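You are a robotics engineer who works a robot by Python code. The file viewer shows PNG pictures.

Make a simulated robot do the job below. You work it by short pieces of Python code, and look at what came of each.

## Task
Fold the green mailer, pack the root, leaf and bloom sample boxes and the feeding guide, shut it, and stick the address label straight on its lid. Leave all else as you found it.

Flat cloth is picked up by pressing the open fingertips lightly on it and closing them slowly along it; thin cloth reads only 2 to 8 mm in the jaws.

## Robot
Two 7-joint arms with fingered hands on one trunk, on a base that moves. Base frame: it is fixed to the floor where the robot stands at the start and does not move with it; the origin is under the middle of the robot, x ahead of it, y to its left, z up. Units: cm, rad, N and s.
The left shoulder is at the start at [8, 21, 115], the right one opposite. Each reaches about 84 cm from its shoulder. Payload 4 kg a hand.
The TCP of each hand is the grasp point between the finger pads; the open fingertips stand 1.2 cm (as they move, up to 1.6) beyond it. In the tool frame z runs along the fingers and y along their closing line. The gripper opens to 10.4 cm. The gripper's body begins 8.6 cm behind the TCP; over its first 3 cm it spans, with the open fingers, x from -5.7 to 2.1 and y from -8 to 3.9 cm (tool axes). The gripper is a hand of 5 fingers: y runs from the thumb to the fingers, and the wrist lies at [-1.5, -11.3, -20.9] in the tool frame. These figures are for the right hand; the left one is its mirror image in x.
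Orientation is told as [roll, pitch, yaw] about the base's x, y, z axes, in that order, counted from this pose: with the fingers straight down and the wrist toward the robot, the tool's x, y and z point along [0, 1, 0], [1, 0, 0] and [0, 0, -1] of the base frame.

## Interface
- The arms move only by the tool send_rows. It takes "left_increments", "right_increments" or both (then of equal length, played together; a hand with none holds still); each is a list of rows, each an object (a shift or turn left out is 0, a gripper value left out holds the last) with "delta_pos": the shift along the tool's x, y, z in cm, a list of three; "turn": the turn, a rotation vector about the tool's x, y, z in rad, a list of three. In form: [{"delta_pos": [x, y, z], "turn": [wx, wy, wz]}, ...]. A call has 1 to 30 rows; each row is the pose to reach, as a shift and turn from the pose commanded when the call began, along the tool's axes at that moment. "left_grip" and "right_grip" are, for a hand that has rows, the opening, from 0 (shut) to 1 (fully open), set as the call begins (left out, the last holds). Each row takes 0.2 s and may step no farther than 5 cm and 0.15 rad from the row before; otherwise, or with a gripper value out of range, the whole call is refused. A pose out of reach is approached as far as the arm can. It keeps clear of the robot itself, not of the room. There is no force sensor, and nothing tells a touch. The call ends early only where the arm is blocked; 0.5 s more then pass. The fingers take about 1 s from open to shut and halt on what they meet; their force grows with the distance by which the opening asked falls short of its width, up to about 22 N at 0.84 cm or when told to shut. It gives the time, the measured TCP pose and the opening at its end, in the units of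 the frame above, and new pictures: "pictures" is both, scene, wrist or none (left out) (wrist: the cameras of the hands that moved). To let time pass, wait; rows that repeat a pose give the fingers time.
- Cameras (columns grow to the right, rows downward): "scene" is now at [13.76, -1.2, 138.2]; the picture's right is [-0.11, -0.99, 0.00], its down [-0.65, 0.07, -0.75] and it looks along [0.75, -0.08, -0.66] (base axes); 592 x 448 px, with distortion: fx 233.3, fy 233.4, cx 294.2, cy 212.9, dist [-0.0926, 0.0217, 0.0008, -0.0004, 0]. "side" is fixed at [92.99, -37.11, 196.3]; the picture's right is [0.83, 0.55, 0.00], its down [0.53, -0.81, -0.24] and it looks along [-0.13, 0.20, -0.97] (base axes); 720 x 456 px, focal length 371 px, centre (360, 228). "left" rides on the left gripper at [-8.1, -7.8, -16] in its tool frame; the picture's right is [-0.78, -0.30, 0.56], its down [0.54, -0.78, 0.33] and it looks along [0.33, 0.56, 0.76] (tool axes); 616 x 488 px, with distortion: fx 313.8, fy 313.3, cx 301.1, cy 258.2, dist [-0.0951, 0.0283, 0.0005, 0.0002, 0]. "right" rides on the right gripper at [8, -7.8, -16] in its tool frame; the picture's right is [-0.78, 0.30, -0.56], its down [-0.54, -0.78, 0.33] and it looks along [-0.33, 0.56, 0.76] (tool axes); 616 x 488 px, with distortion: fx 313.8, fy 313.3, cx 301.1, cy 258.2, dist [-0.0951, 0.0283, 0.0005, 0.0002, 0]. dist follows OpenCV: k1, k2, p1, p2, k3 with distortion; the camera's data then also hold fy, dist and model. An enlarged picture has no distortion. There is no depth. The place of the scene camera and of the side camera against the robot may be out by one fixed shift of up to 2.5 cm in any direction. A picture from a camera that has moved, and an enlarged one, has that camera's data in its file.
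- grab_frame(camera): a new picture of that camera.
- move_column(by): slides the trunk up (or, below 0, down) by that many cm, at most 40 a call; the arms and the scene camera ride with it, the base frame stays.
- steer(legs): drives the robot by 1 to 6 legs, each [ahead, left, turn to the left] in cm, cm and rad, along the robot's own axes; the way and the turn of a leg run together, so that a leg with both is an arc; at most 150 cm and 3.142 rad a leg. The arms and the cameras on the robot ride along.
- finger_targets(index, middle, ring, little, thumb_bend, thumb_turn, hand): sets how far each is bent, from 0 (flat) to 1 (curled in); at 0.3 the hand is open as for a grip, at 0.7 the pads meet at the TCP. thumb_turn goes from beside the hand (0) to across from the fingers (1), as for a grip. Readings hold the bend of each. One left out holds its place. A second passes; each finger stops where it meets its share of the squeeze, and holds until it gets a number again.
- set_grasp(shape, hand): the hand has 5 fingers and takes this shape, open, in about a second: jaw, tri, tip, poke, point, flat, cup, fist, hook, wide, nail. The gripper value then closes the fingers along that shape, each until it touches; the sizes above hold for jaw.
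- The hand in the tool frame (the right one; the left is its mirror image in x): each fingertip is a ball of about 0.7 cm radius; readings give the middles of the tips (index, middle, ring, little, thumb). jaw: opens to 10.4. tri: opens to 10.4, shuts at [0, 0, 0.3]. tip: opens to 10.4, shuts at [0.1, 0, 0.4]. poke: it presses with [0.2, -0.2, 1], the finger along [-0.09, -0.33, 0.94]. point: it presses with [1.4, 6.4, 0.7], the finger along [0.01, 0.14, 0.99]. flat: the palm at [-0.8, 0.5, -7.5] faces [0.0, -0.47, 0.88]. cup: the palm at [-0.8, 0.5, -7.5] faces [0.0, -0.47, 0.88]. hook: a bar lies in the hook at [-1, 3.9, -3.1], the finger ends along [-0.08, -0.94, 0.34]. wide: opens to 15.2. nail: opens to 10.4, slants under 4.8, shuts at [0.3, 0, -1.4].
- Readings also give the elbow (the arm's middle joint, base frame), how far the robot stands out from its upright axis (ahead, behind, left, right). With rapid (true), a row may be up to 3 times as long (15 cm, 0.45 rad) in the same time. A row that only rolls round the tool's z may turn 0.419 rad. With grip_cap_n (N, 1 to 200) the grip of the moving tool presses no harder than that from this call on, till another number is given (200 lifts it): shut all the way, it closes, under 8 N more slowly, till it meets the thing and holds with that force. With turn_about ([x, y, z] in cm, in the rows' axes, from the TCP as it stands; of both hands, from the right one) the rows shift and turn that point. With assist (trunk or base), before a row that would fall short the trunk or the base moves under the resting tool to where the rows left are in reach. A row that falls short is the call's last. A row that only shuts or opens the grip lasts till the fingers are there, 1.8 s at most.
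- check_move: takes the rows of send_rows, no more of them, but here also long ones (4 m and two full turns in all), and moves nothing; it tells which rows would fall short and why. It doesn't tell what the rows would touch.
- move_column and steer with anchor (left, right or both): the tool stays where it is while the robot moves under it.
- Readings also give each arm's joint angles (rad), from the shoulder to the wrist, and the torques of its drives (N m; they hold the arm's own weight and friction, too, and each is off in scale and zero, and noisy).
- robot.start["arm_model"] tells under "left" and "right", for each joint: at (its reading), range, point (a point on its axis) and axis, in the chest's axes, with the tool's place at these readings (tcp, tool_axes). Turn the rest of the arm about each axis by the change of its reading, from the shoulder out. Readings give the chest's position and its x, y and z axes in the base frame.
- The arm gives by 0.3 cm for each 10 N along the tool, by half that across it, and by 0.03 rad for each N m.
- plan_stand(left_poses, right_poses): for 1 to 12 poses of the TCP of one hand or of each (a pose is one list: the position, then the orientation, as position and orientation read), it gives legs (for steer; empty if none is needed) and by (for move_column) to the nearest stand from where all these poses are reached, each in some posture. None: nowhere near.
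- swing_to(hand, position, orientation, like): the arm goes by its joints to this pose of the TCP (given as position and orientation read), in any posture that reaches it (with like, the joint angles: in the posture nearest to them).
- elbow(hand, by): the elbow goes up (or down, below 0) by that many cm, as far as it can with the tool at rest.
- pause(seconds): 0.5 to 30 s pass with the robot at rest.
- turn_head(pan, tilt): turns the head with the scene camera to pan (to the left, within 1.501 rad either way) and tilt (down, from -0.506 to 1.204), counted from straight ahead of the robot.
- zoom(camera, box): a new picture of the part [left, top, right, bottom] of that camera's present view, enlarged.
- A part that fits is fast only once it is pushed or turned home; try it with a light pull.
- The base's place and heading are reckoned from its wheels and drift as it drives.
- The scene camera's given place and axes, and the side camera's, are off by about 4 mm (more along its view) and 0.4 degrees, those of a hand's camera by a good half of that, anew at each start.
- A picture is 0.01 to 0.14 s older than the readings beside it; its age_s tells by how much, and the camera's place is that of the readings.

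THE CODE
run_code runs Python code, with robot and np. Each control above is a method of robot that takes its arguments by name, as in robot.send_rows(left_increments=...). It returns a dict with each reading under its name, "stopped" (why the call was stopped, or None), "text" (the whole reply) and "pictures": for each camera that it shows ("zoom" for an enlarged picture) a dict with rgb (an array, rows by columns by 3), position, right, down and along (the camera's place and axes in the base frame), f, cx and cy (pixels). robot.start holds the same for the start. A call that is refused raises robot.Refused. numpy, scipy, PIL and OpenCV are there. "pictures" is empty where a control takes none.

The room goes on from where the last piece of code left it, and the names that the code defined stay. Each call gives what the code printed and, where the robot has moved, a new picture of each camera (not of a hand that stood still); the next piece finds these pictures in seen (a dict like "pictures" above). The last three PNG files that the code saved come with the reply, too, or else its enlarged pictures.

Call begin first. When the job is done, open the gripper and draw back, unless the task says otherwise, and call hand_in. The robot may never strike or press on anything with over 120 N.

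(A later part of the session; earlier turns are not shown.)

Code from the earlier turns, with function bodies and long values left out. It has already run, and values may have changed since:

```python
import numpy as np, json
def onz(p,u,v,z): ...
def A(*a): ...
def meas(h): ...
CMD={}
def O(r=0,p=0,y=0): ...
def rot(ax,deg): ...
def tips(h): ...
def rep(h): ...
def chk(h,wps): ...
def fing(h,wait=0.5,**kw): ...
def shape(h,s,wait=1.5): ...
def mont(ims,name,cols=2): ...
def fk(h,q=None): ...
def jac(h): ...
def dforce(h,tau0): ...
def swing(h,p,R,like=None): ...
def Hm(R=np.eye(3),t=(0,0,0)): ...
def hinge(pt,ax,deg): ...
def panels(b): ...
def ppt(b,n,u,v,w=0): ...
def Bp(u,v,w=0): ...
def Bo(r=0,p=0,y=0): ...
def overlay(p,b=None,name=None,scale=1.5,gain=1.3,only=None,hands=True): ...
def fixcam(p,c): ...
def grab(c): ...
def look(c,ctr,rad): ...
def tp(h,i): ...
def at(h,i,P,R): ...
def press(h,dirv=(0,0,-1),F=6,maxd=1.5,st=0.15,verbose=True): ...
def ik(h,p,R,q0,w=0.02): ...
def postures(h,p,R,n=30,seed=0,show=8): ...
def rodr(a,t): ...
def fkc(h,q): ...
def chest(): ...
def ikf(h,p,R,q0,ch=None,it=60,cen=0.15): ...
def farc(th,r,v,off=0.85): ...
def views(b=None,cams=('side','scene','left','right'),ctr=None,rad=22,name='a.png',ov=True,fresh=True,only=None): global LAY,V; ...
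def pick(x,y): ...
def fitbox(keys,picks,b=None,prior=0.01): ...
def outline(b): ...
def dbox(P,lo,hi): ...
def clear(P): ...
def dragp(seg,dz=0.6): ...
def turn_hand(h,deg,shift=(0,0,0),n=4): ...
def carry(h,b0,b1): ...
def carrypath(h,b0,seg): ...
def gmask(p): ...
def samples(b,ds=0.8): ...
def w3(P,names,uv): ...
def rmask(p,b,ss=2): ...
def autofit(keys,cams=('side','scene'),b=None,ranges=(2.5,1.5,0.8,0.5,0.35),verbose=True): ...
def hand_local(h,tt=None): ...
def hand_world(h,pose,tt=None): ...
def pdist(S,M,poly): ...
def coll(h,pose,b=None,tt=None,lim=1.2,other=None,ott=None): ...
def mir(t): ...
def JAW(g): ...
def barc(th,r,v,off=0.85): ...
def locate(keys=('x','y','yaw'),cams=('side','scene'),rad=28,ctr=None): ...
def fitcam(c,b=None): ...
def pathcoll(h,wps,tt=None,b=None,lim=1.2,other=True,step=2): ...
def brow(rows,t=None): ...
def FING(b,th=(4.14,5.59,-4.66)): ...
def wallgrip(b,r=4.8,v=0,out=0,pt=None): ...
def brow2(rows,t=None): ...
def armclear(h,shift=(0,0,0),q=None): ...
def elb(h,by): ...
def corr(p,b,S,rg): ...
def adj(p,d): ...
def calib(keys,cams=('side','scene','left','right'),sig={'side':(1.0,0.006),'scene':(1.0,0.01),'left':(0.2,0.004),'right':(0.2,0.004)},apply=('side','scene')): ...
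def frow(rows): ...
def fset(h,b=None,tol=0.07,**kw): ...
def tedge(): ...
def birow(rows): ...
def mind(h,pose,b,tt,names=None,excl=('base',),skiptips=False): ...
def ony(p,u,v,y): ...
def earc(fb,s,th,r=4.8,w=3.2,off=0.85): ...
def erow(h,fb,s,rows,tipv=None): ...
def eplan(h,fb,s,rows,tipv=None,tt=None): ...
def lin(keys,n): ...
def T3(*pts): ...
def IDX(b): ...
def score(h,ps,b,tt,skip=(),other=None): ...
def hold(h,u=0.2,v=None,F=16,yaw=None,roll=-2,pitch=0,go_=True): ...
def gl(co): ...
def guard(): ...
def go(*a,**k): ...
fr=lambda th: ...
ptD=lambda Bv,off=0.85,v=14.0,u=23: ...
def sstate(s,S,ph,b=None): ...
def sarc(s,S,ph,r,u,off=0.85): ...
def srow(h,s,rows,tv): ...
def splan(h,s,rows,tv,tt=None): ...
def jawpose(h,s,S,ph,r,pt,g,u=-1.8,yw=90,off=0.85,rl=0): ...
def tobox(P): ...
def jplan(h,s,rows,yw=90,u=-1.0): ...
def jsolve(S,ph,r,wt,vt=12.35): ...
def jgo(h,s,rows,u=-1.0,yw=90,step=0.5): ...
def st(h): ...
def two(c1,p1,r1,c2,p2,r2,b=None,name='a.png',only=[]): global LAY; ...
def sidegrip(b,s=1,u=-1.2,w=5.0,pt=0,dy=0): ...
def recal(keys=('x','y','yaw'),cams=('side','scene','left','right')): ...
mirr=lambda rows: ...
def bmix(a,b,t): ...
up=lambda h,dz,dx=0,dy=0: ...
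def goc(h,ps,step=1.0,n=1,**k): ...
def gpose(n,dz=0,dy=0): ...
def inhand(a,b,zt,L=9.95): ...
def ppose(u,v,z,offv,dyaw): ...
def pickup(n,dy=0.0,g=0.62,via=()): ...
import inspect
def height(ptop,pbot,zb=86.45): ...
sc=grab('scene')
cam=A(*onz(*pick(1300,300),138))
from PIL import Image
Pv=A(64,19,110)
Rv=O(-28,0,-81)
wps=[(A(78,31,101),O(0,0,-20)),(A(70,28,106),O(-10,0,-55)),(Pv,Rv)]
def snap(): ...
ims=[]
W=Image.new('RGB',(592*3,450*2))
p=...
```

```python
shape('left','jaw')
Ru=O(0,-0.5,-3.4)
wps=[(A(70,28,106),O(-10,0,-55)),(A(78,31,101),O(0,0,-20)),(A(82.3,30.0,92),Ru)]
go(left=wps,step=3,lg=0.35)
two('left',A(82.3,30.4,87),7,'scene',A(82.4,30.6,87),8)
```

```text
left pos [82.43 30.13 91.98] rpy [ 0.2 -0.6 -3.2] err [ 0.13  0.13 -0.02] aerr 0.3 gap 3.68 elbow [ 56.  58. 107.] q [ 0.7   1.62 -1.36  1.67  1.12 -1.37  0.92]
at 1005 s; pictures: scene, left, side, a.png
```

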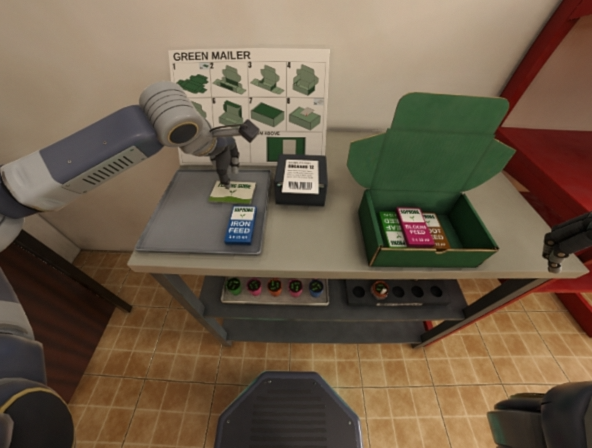

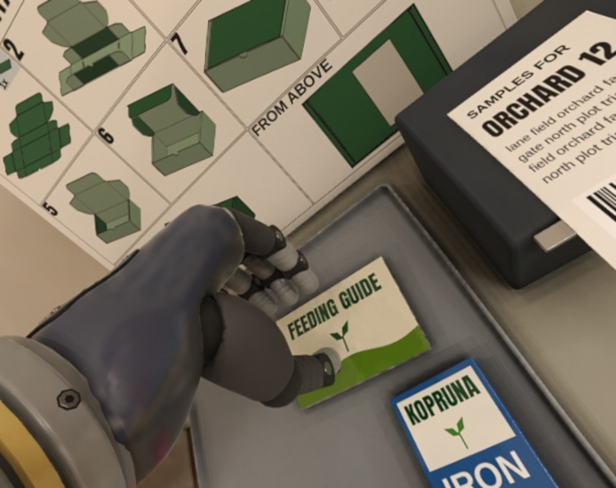

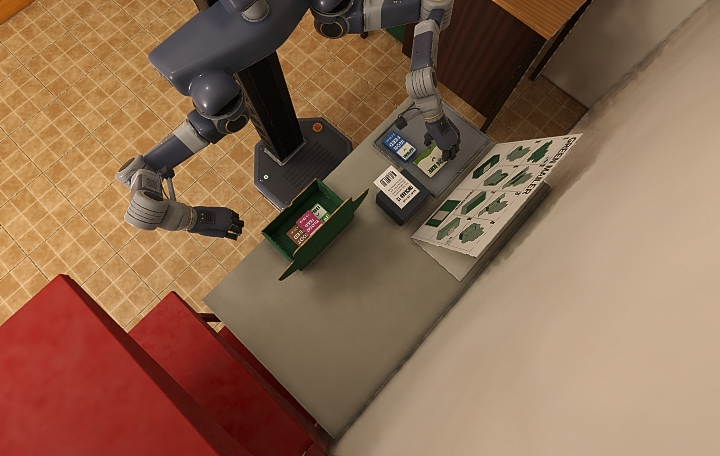

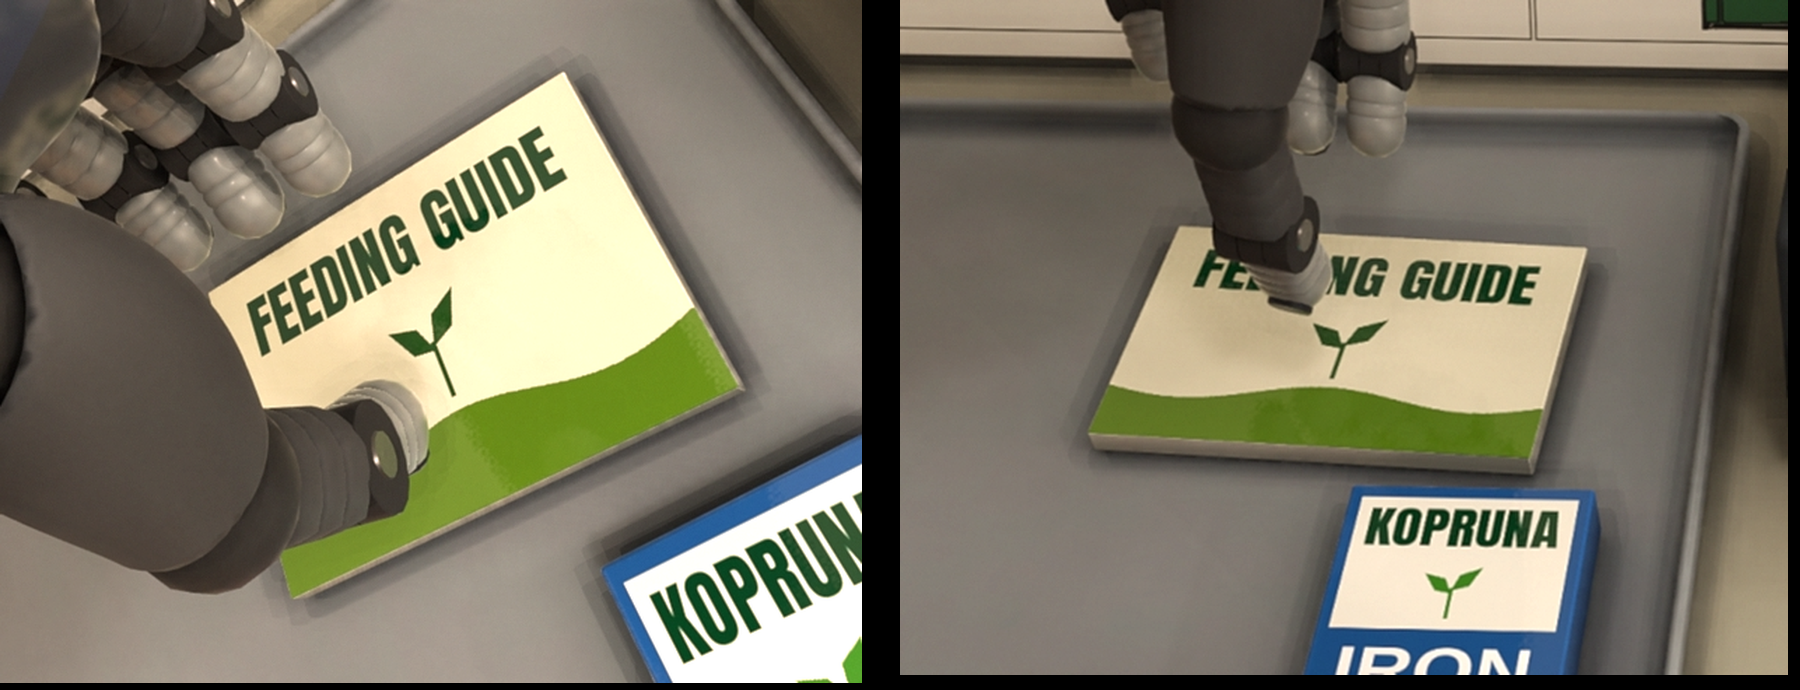

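```python
go(left=(A(82.3,30.0,89),Ru),step=1.5)
goc('left',(A(82.3,30.0,88.35),Ru))
for i in range(4):
    go(left=up('left',-0.15),step=0.3,quiet=True); print(CMD['left'][0][2].round(2), meas('left')[0].round(2), tips('left')[:,2])
    if meas('left')[0][2]-CMD['left'][0][2]>0.3: break
```

```text
left pos [82.41 29.96 89.01] rpy [ 0.3 -0.6 -3.2] err [ 0.11 -0.04  0.01] aerr 0.4 gap 3.68 elbow [ 56.  58. 105.] q [ 0.71  1.56 -1.41  1.69  1.05 -1.33  0.94]
left at [82.39 29.91 88.3 ] want [82.3  30.   88.35]
88.14 [82.35 29.92 88.24] [87.88 88.04 88.35 89.43 87.95]
87.99 [82.35 29.92 88.22] [87.86 88.02 88.33 89.41 87.93]
87.84 [82.39 29.93 88.21] [87.85 88.01 88.32 89.4  87.92]
at 1008 s; pictures: scene, left, side
```

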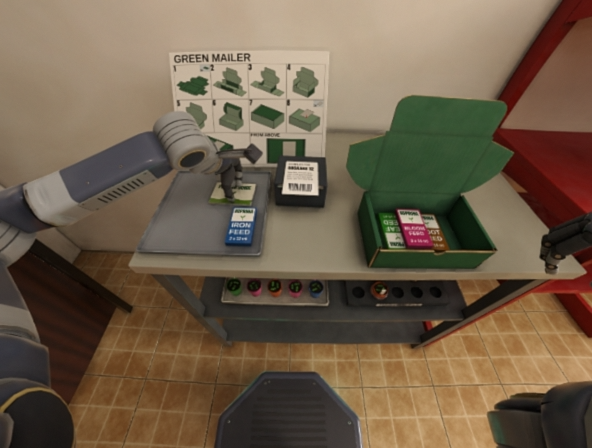

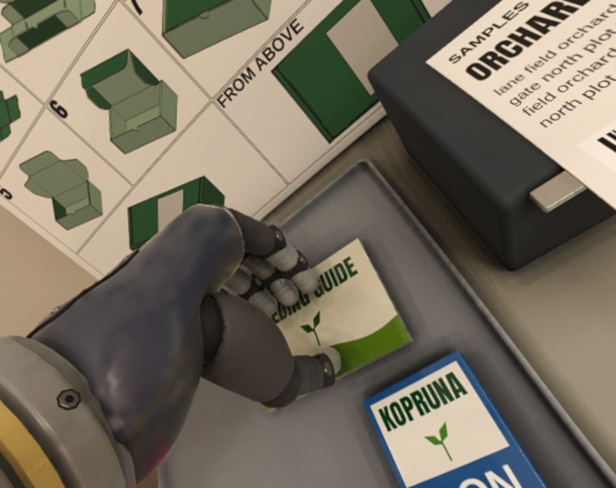

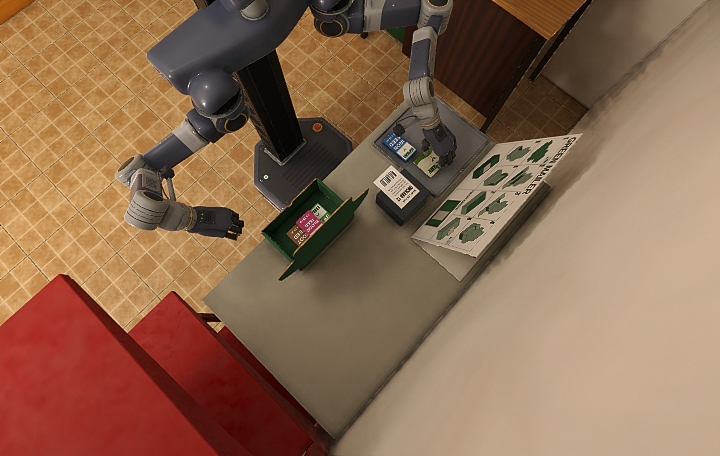

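```python
go(left=up('left',0.12),step=0.3,quiet=True)
go(left=up('left',0,dx=1.5,dy=1.0),step=0.3)
go(left=up('left',2.5),step=1.0)
go(left=CMD['left'],lg=0.82); robot.pause(seconds=0.6)
two('left',A(83.8,31.4,87),7.5,'scene',A(83.8,31.6,87),10)
```

```text
left pos [83.88 30.94 88.23] rpy [ 0.2 -0.7 -3.2] err [0.07 0.06 0.27] aerr 0.4 gap 3.39 elbow [ 56.  58. 104.] q [ 0.71  1.53 -1.43  1.64  1.03 -1.29  0.9 ]
left pos [83.77 31.   90.53] rpy [ 0.3 -0.6 -3.2] err [-0.05  0.12  0.07] aerr 0.4 gap 3.71 elbow [ 56.  58. 106.] q [ 0.71  1.56 -1.39  1.63  1.07 -1.32  0.88]
left pos [83.8  30.99 90.55] rpy [ 0.3 -0.6 -3.2] err [-0.01  0.12  0.09] aerr 0.4 gap 8.53 elbow [ 56.  58. 106.] q [ 0.71  1.56 -1.39  1.63  1.07 -1.32  0.88]
at 1012 s; pictures: scene, left, side, a.png
```

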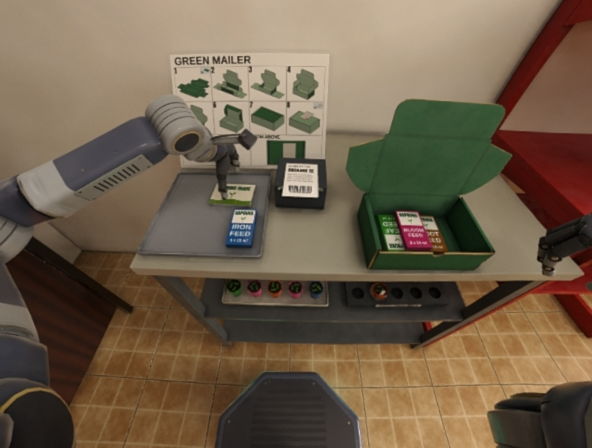

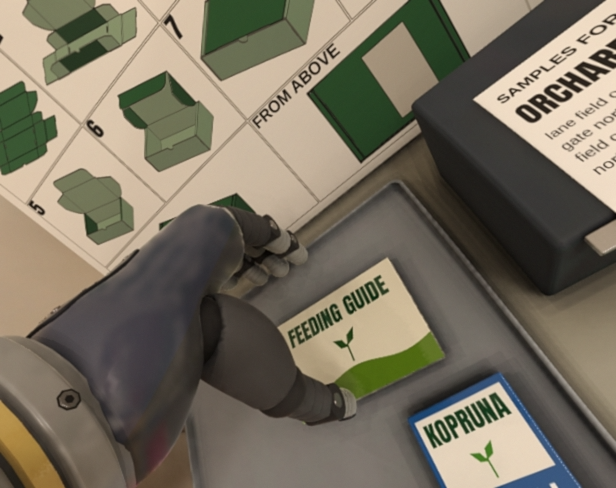

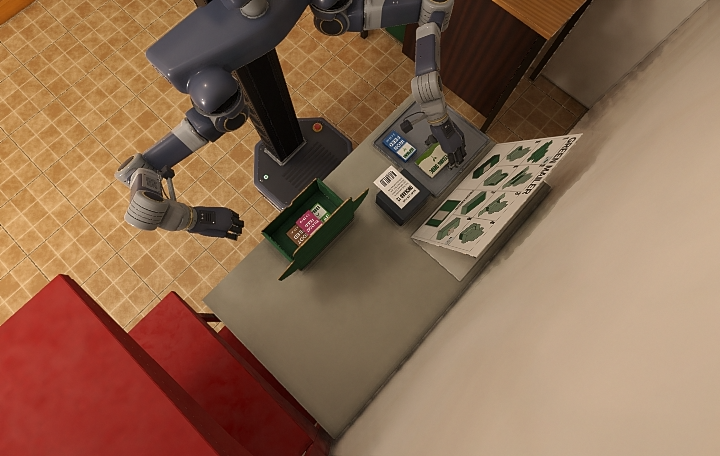

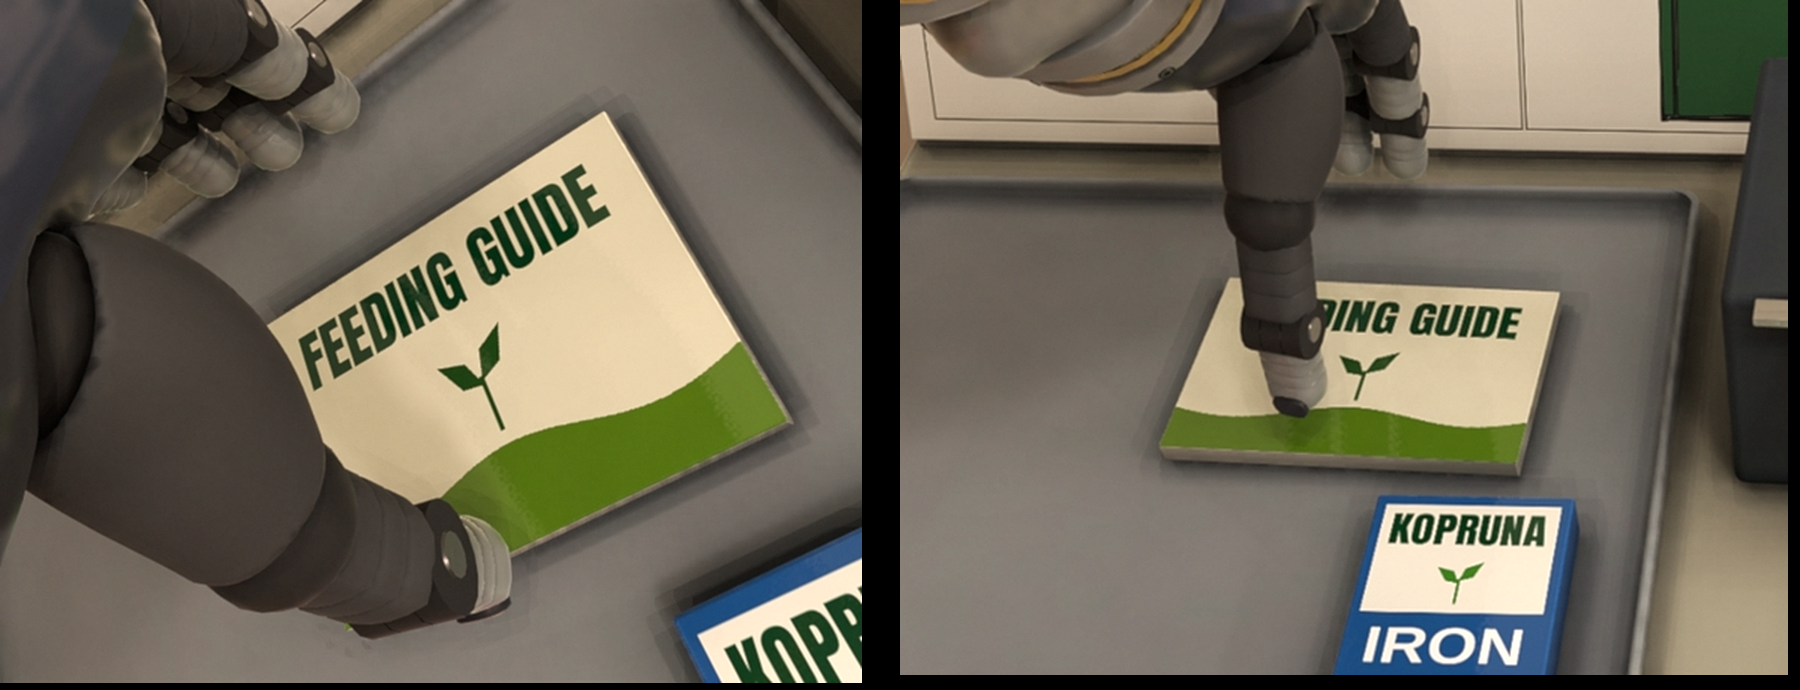

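```python
def gmeas(br,fr,far2,near2,z=87.0):
    cs=[onz(*pick(*px),z) for px in (br,fr,far2,near2)]
    e=(cs[2]-cs[0]); e/=np.linalg.norm(e); e2=(cs[3]-cs[1]); e2/=np.linalg.norm(e2); e=(e+e2)/2
    c=(cs[0]+cs[1])/2+e*5.25
    yw=-np.degrees(np.arctan2(e[0],e[1])); print('guide',c,yw,np.linalg.norm(cs[0]-cs[1])); return c,yw
c,yw=gmeas((604,111),(788,419),(272,324),(515,549))
Ru=O(0,-0.3,yw)
go(left=(A(c[0]+0.1,c[1],88.8),Ru),step=1.0)
goc('left',(A(c[0]+0.1,c[1],88.3),Ru))
for i in range(8):
    go(left=up('left',-0.2),step=0.3,quiet=True); print(CMD['left'][0][2].round(2), meas('left')[0].round(2), tips('left')[:,2])
    if meas('left')[0][2]-CMD['left'][0][2]>0.5: break
print(tips('left'))
two('left',c,6.5,'scene',c,7)
```

```text
guide [82.51 30.72 87.  ] -2.4044433593942216 7.27572780552748
left pos [82.62 30.74 88.93] rpy [ 0.3 -0.6 -2.8] err [0.01 0.02 0.13] aerr 0.6 gap 8.53 elbow [ 56.  58. 105.] q [ 0.72  1.52 -1.42  1.69  1.02 -1.32  0.93]
left at [82.51 30.63 88.24] want [82.61 30.72 88.3 ]
87.89 [82.57 30.59 87.94] [87.54 87.65 87.85 89.55 87.66]
87.69 [82.39 30.68 87.75] [87.35 87.46 87.65 89.35 87.47]
87.49 [82.48 30.66 87.63] [87.23 87.35 87.54 89.24 87.35]
87.29 [82.51 30.69 87.49] [87.11 87.23 87.42 89.12 87.13]
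87.09 [82.52 30.68 87.48] [87.12 87.15 87.43 89.13 87.1 ]
86.89 [82.66 30.67 87.38] [87.03 87.06 87.34 89.04 86.99]
86.69 [82.69 30.67 87.39] [87.06 87.08 87.36 89.06 86.99]
[[87.58 29.86 87.06]
 [87.64 31.54 87.08]
 [87.82 33.25 87.36]
 [87.76 34.75 89.06]
 [77.6  30.87 86.99]]
at 1018 s; pictures: scene, left, side, a.png
```

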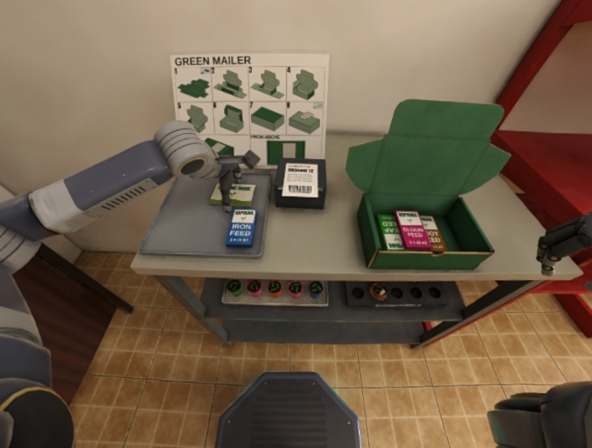

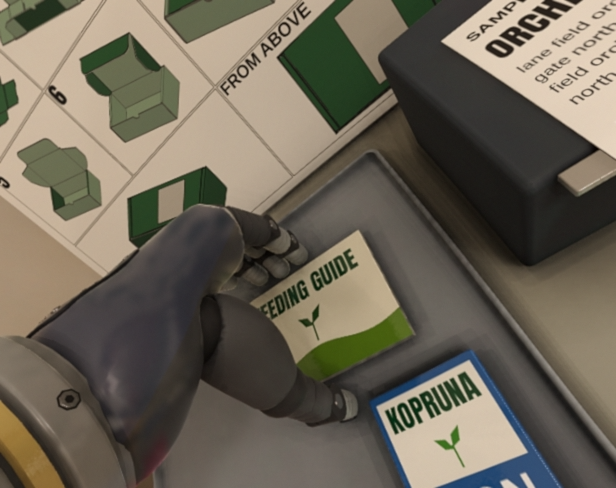

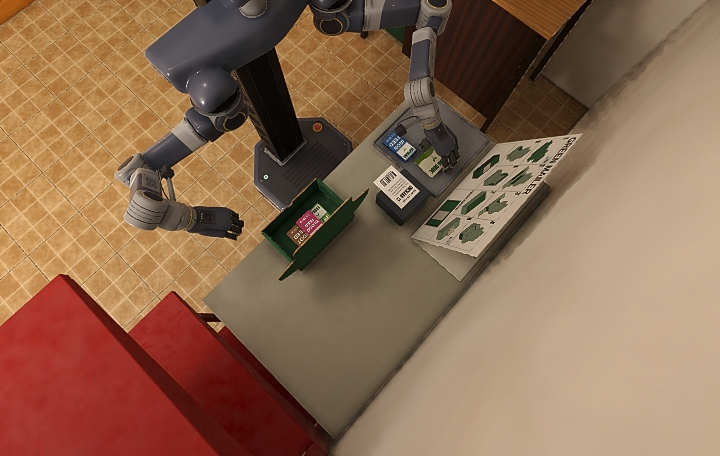

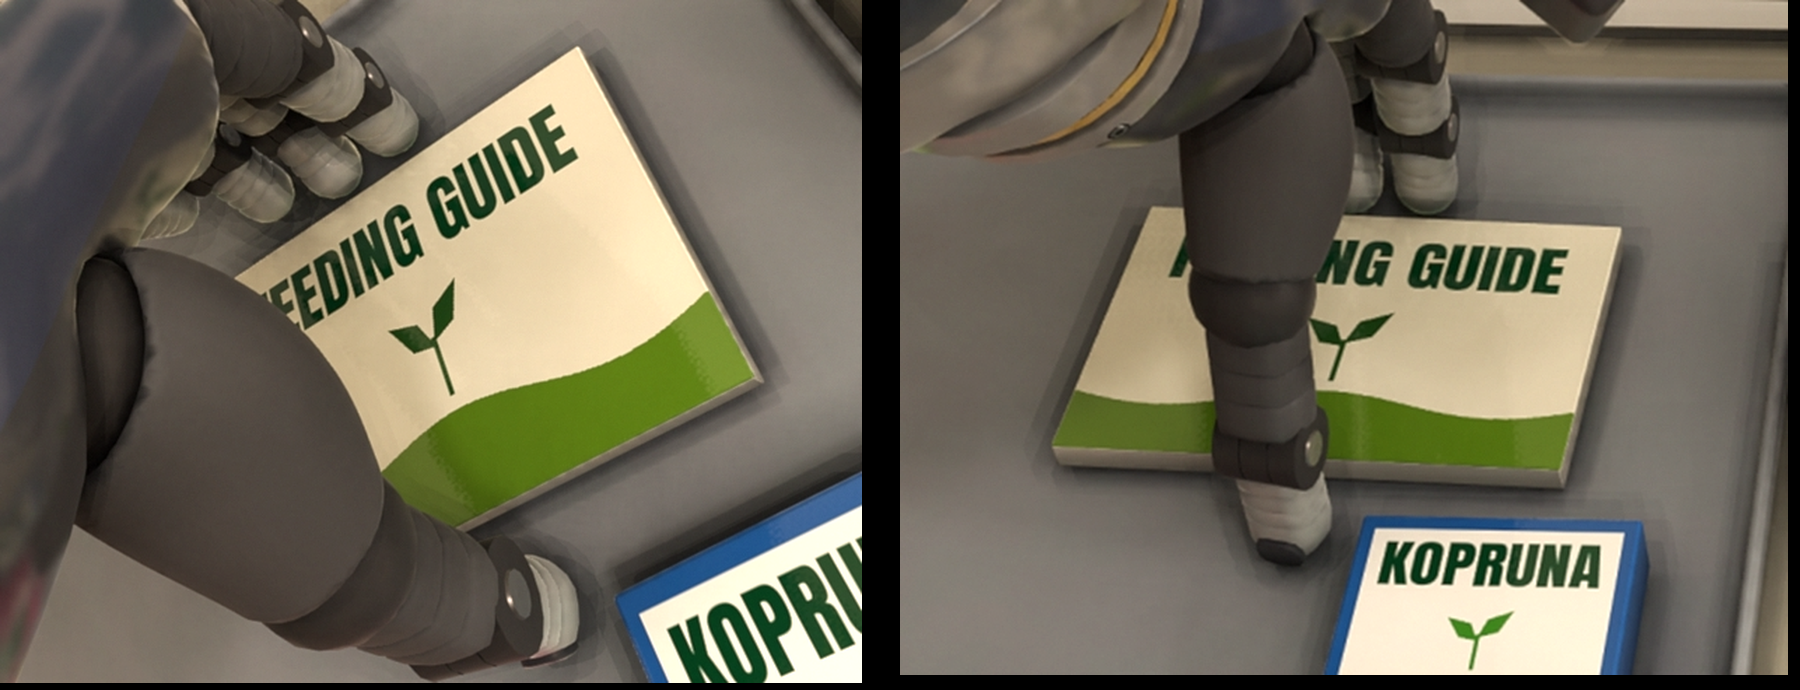

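```python
go(left=up('left',0.3),step=0.3)
go(left=CMD['left'],lg=0.0,cap=4)
for i in range(3):
    robot.pause(seconds=0.7); go(left=CMD['left'],quiet=True); rep('left')
print(tips('left'))
two('left',c,6.5,'scene',c,7)
```

```text
left pos [82.48 30.67 87.63] rpy [ 0.2 -0.8 -2.5] err [-0.01  0.04  0.64] aerr 0.6 gap 8.55 elbow [ 55.  58. 104.] q [ 0.73  1.49 -1.44  1.7   0.98 -1.31  0.95]
left pos [82.5  30.64 87.63] rpy [ 0.1 -0.7 -2.6] err [0.01 0.02 0.64] aerr 0.4 gap 7.31 elbow [ 55.  58. 104.] q [ 0.73  1.49 -1.44  1.7   0.98 -1.31  0.95]
left pos [82.65 30.53 87.5 ] rpy [ 0.2 -0.8 -2.5] err [ 0.16 -0.1   0.51] aerr 0.6 gap 6.95 elbow [ 55.  58. 104.] q [ 0.72  1.49 -1.44  1.7   0.98 -1.31  0.95]
left pos [82.66 30.52 87.5 ] rpy [ 0.2 -0.8 -2.5] err [ 0.17 -0.11  0.51] aerr 0.6 gap 6.92 elbow [ 55.  58. 104.] q [ 0.72  1.49 -1.44  1.7   0.98 -1.31  0.95]
left pos [82.66 30.52 87.5 ] rpy [ 0.2 -0.8 -2.5] err [ 0.17 -0.11  0.51] aerr 0.6 gap 6.92 elbow [ 55.  58. 104.] q [ 0.72  1.49 -1.44  1.7   0.98 -1.31  0.95]
[[86.41 29.75 87.14]
 [86.65 31.45 87.16]
 [86.19 33.17 87.6 ]
 [86.44 34.7  88.85]
 [78.08 30.72 87.18]]
at 1023 s; pictures: scene, left, side, a.png
```

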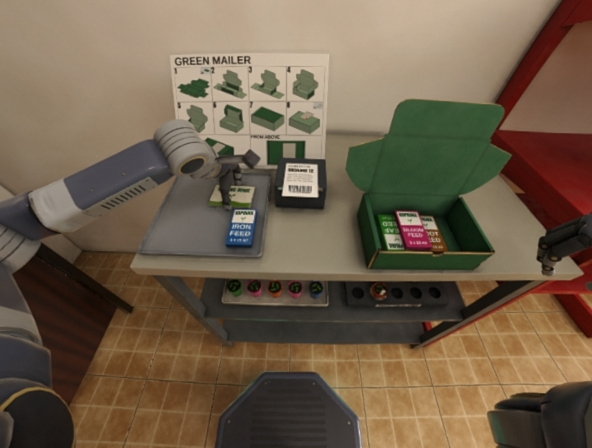

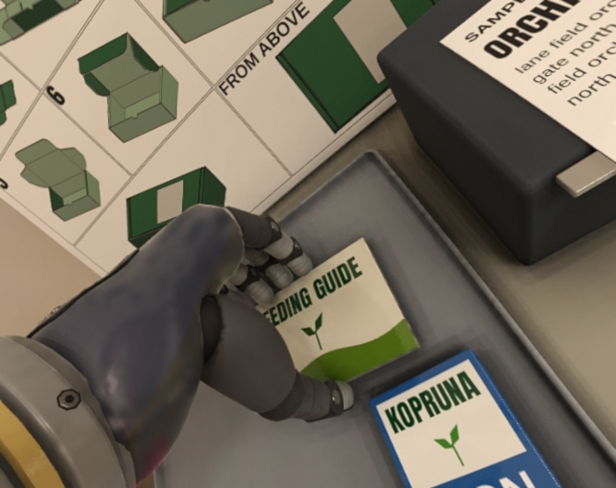

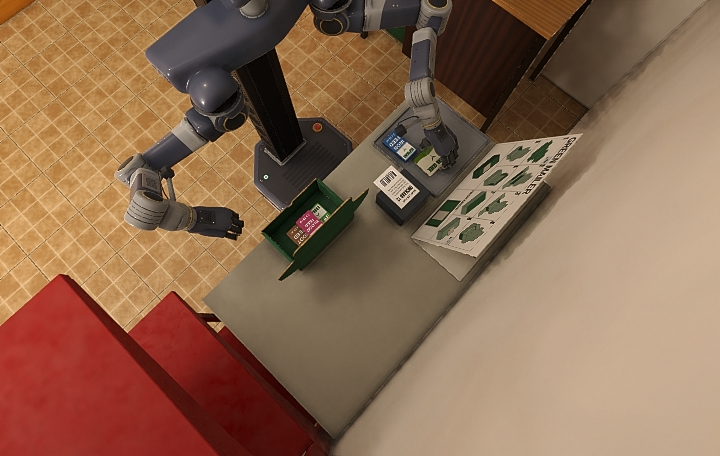

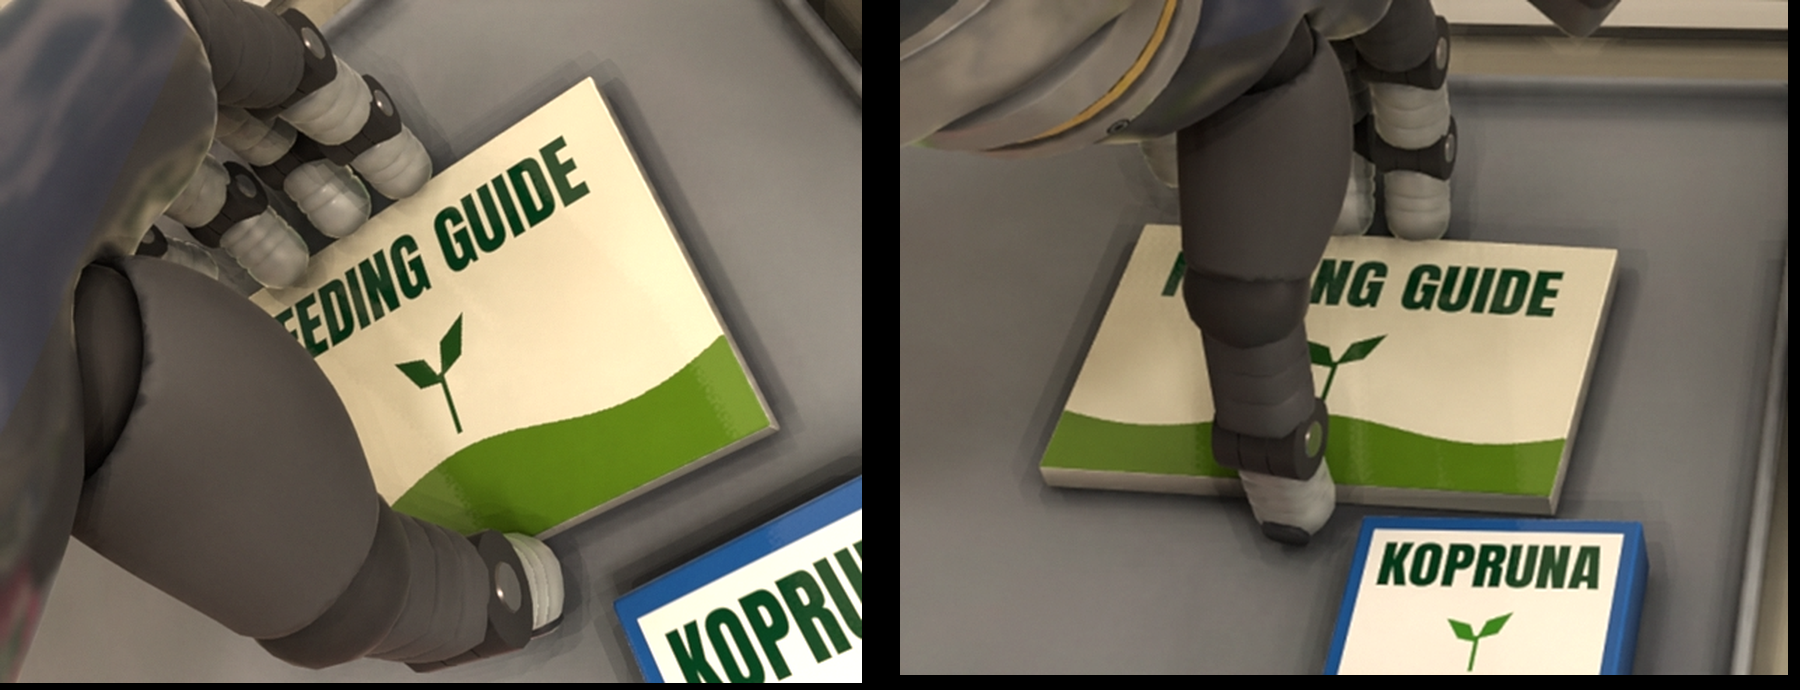

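```python
go(left=up('left',0.6),step=0.2); print(tips('left'))
go(left=up('left',1.0,dx=0.4),step=0.25); print(tips('left'))
two('left',c,6.5,'scene',c,7)
```

```text
left pos [82.5  30.55 87.58] rpy [ 0.1 -0.5 -2.5] err [ 0.01 -0.07 -0.01] aerr 0.3 gap 6.9 elbow [ 55.  58. 104.] q [ 0.73  1.52 -1.45  1.7   1.01 -1.3   0.95]
[[86.26 29.79 87.2 ]
 [86.46 31.39 87.21]
 [86.03 33.21 87.66]
 [86.28 34.74 88.9 ]
 [77.96 30.73 87.25]]
left pos [82.89 30.75 88.66] rpy [ 0.1 -0.5 -2.5] err [0.   0.13 0.07] aerr 0.3 gap 4.09 elbow [ 56.  58. 105.] q [ 0.72  1.53 -1.42  1.68  1.03 -1.32  0.94]
[[85.46 30.06 88.34]
 [85.55 31.72 88.29]
 [85.62 33.48 88.68]
 [85.3  34.98 90.03]
 [80.09 30.9  88.41]]
at 1026 s; pictures: scene, left, side, a.png
```

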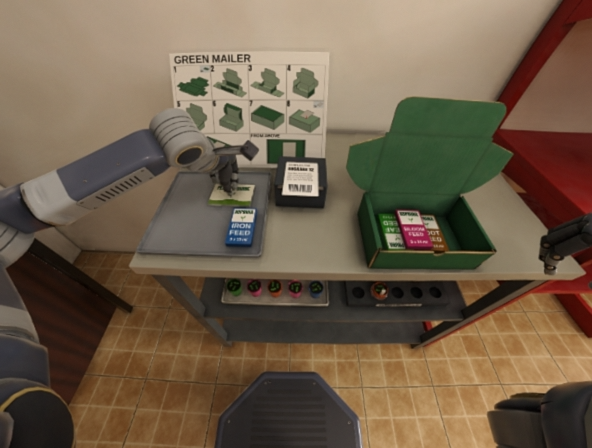

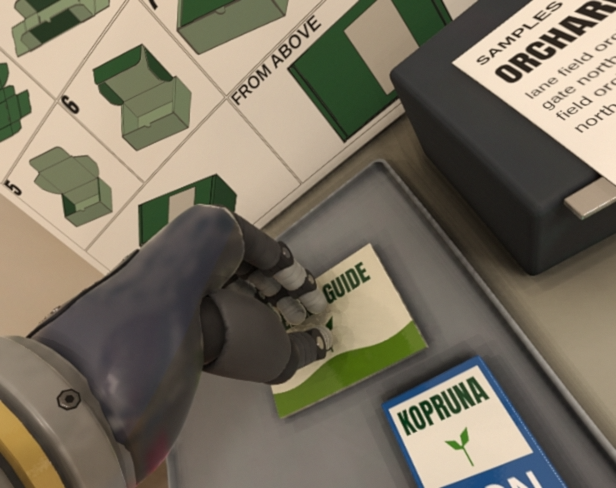

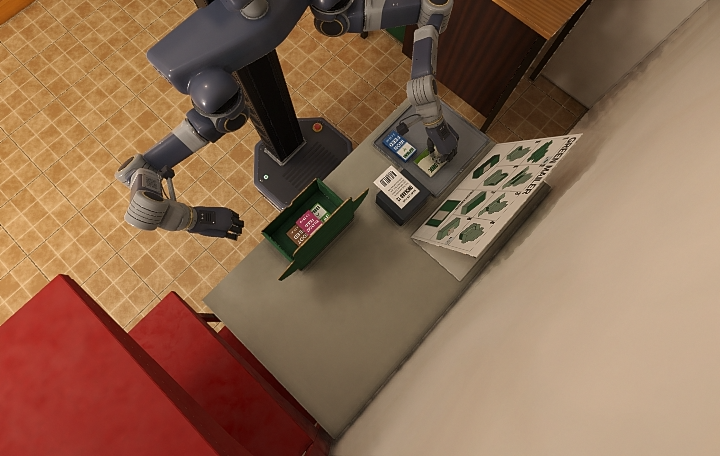

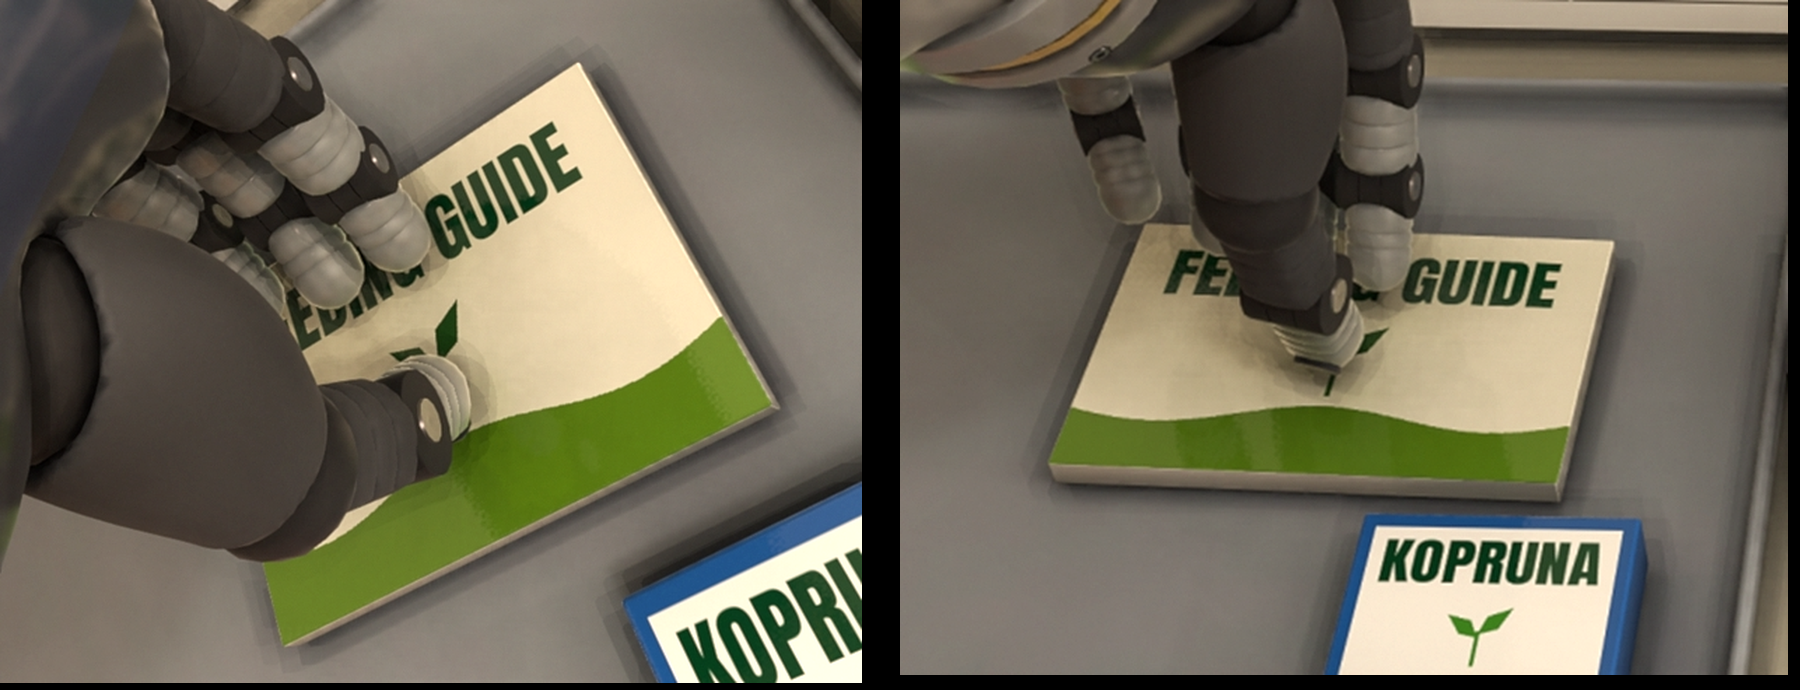

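```python
go(left=up('left',4),step=1.5,lg=0.7,cap=200)
shape('left','tri')
def tloc(h): return ((tips(h)-meas(h)[0])@meas(h)[1])
for g in (0.68,0.8):
    go(left=CMD['left'],lg=g,quiet=True); robot.pause(seconds=0.8); go(left=CMD['left']); print(tloc('left').round(2).tolist())
two('left',c,7.5,'scene',c,9)
```

```text
left pos [82.96 30.65 92.62] rpy [ 0.1 -0.5 -2.5] err [0.07 0.03 0.03] aerr 0.2 gap 7.37 elbow [ 56.  58. 107.] q [ 0.7   1.6  -1.34  1.65  1.1  -1.39  0.9 ]
left pos [82.96 30.63 92.6 ] rpy [ 0.1 -0.5 -2.5] err [0.07 0.01 0.01] aerr 0.3 gap 7.16 elbow [ 56.  58. 107.] q [ 0.7   1.6  -1.34  1.66  1.1  -1.39  0.9 ]
[[-0.9, 4.26, 0.41], [0.92, 4.18, 0.38], [2.51, -0.69, -5.53], [3.61, -0.79, -6.2], [-0.03, -4.28, 0.35]]
left pos [82.96 30.63 92.6 ] rpy [ 0.1 -0.5 -2.5] err [0.07 0.01 0.01] aerr 0.3 gap 8.48 elbow [ 56.  58. 107.] q [ 0.7   1.6  -1.34  1.66  1.1  -1.39  0.9 ]
[[-0.96, 4.81, 0.4], [0.88, 4.89, 0.43], [2.51, -0.69, -5.53], [3.61, -0.79, -6.2], [-0.01, -4.98, 0.24]]
at 1034 s; pictures: scene, left, side, a.png
```

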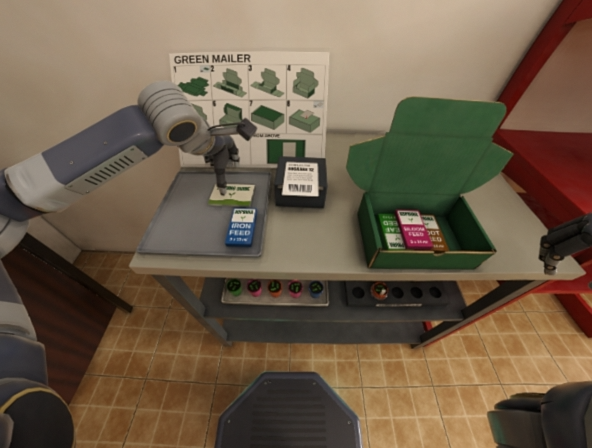

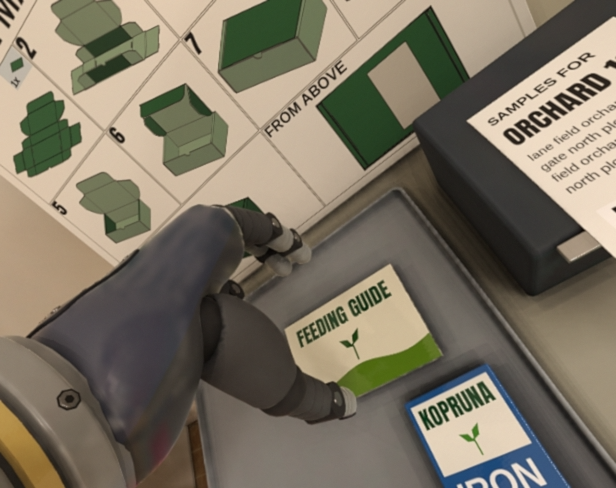

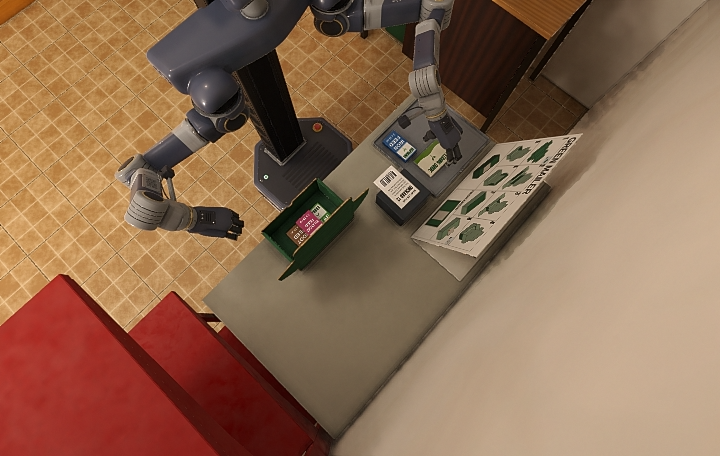

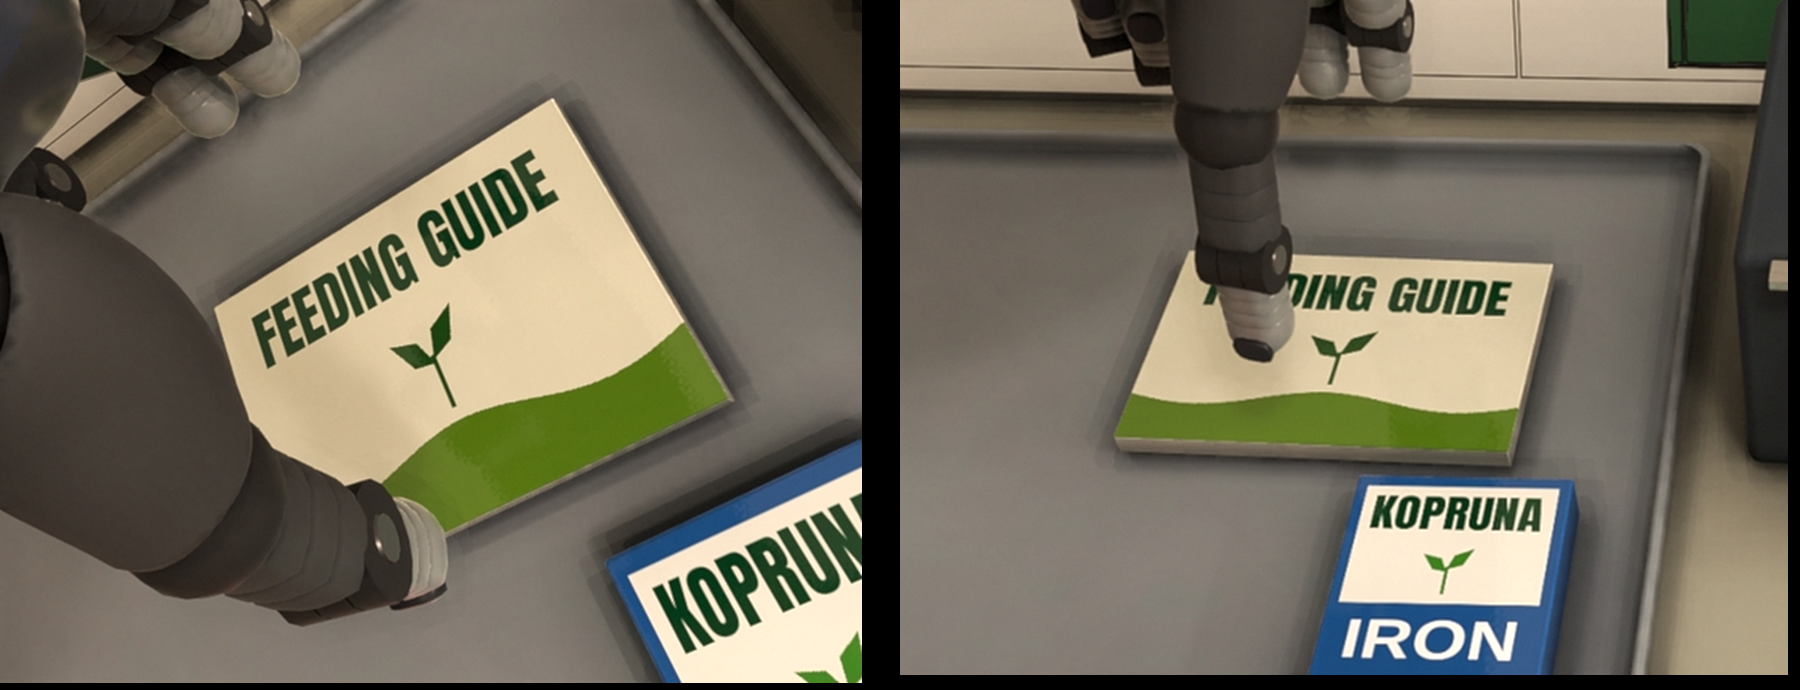

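```python
c,yw=gmeas((554,99),(728,399),(215,308),(450,530))
Ru=O(0,-0.3,yw)
go(left=(A(c[0]+0.1,c[1],88.8),Ru),step=1.5,quiet=True)
goc('left',(A(c[0]+0.1,c[1],87.75),Ru))
go(left=up('left',0,dx=1.7),step=0.4)
go(left=up('left',0,dx=-0.55),step=0.3)
p=CMD['left'][0].copy(); p[2]=87.05
go(left=(p,Ru),step=0.3); print(tips('left')[[0,1,4]])
go(left=CMD['left'],lg=0.0,cap=4); robot.pause(seconds=1.5); go(left=CMD['left']); print(tips('left')[[0,1,4]])
go(left=up('left',0.55),step=0.2); print(tips('left')[[0,1,4]])
go(left=up('left',1.0),step=0.25); print(tips('left')[[0,1,4]])
two('left',c+A(1,0,0),6.5,'scene',c+A(1,0,0),7)
```

```text
guide [82.13 30.78 87.  ] -1.9824251618855502 7.330117005278511
left at [82.28 30.57 87.76] want [82.23 30.78 87.75]
left pos [84.08 30.72 87.76] rpy [ 0.1 -0.2 -2. ] err [0.06 0.08 0.09] aerr 0.1 gap 8.5 elbow [ 56.  58. 105.] q [ 0.7   1.5  -1.44  1.63  1.   -1.29  0.93]
left pos [83.48 30.76 87.74] rpy [ 0.1 -0.5 -1.9] err [0.02 0.13 0.07] aerr 0.2 gap 8.5 elbow [ 56.  58. 104.] q [ 0.7   1.5  -1.44  1.66  0.99 -1.3   0.94]
left pos [83.48 30.65 87.46] rpy [ 0.2 -0.8 -1.9] err [0.02 0.02 0.41] aerr 0.5 gap 8.43 elbow [ 56.  58. 104.] q [ 0.71  1.49 -1.45  1.66  0.98 -1.29  0.95]
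[[88.26 29.54 87.12]
 [88.4  31.37 87.1 ]
 [78.5  30.81 87.15]]
left pos [83.49 30.6  87.43] rpy [ 0.1 -0.6 -1.9] err [ 0.02 -0.03  0.38] aerr 0.3 gap 7.37 elbow [ 56.  58. 104.] q [ 0.7   1.49 -1.45  1.66  0.98 -1.29  0.94]
left pos [83.49 30.6  87.46] rpy [ 0.2 -0.5 -1.9] err [ 0.02 -0.03  0.41] aerr 0.2 gap 6.89 elbow [ 56.  58. 104.] q [ 0.7   1.49 -1.45  1.65  0.98 -1.3   0.94]
[[87.37 29.64 87.12]
 [87.59 31.36 87.17]
 [78.89 30.75 87.12]]
left pos [83.52 30.66 87.75] rpy [ 0.1 -0.3 -1.9] err [0.06 0.02 0.15] aerr 0.1 gap 6.87 elbow [ 56.  58. 104.] q [ 0.7   1.5  -1.44  1.66  0.99 -1.3   0.94]
[[87.4  29.7  87.4 ]
 [87.57 31.43 87.3 ]
 [79.07 30.83 87.38]]
left pos [83.43 30.68 88.77] rpy [ 0.1 -0.4 -1.8] err [-0.03  0.05  0.17] aerr 0.2 gap 4.56 elbow [ 56.  58. 105.] q [ 0.7   1.51 -1.42  1.65  1.01 -1.32  0.93]
[[86.35 29.8  88.43]
 [86.37 31.49 88.43]
 [80.35 30.78 88.43]]
at 1046 s; pictures: scene, left, side, a.png
```

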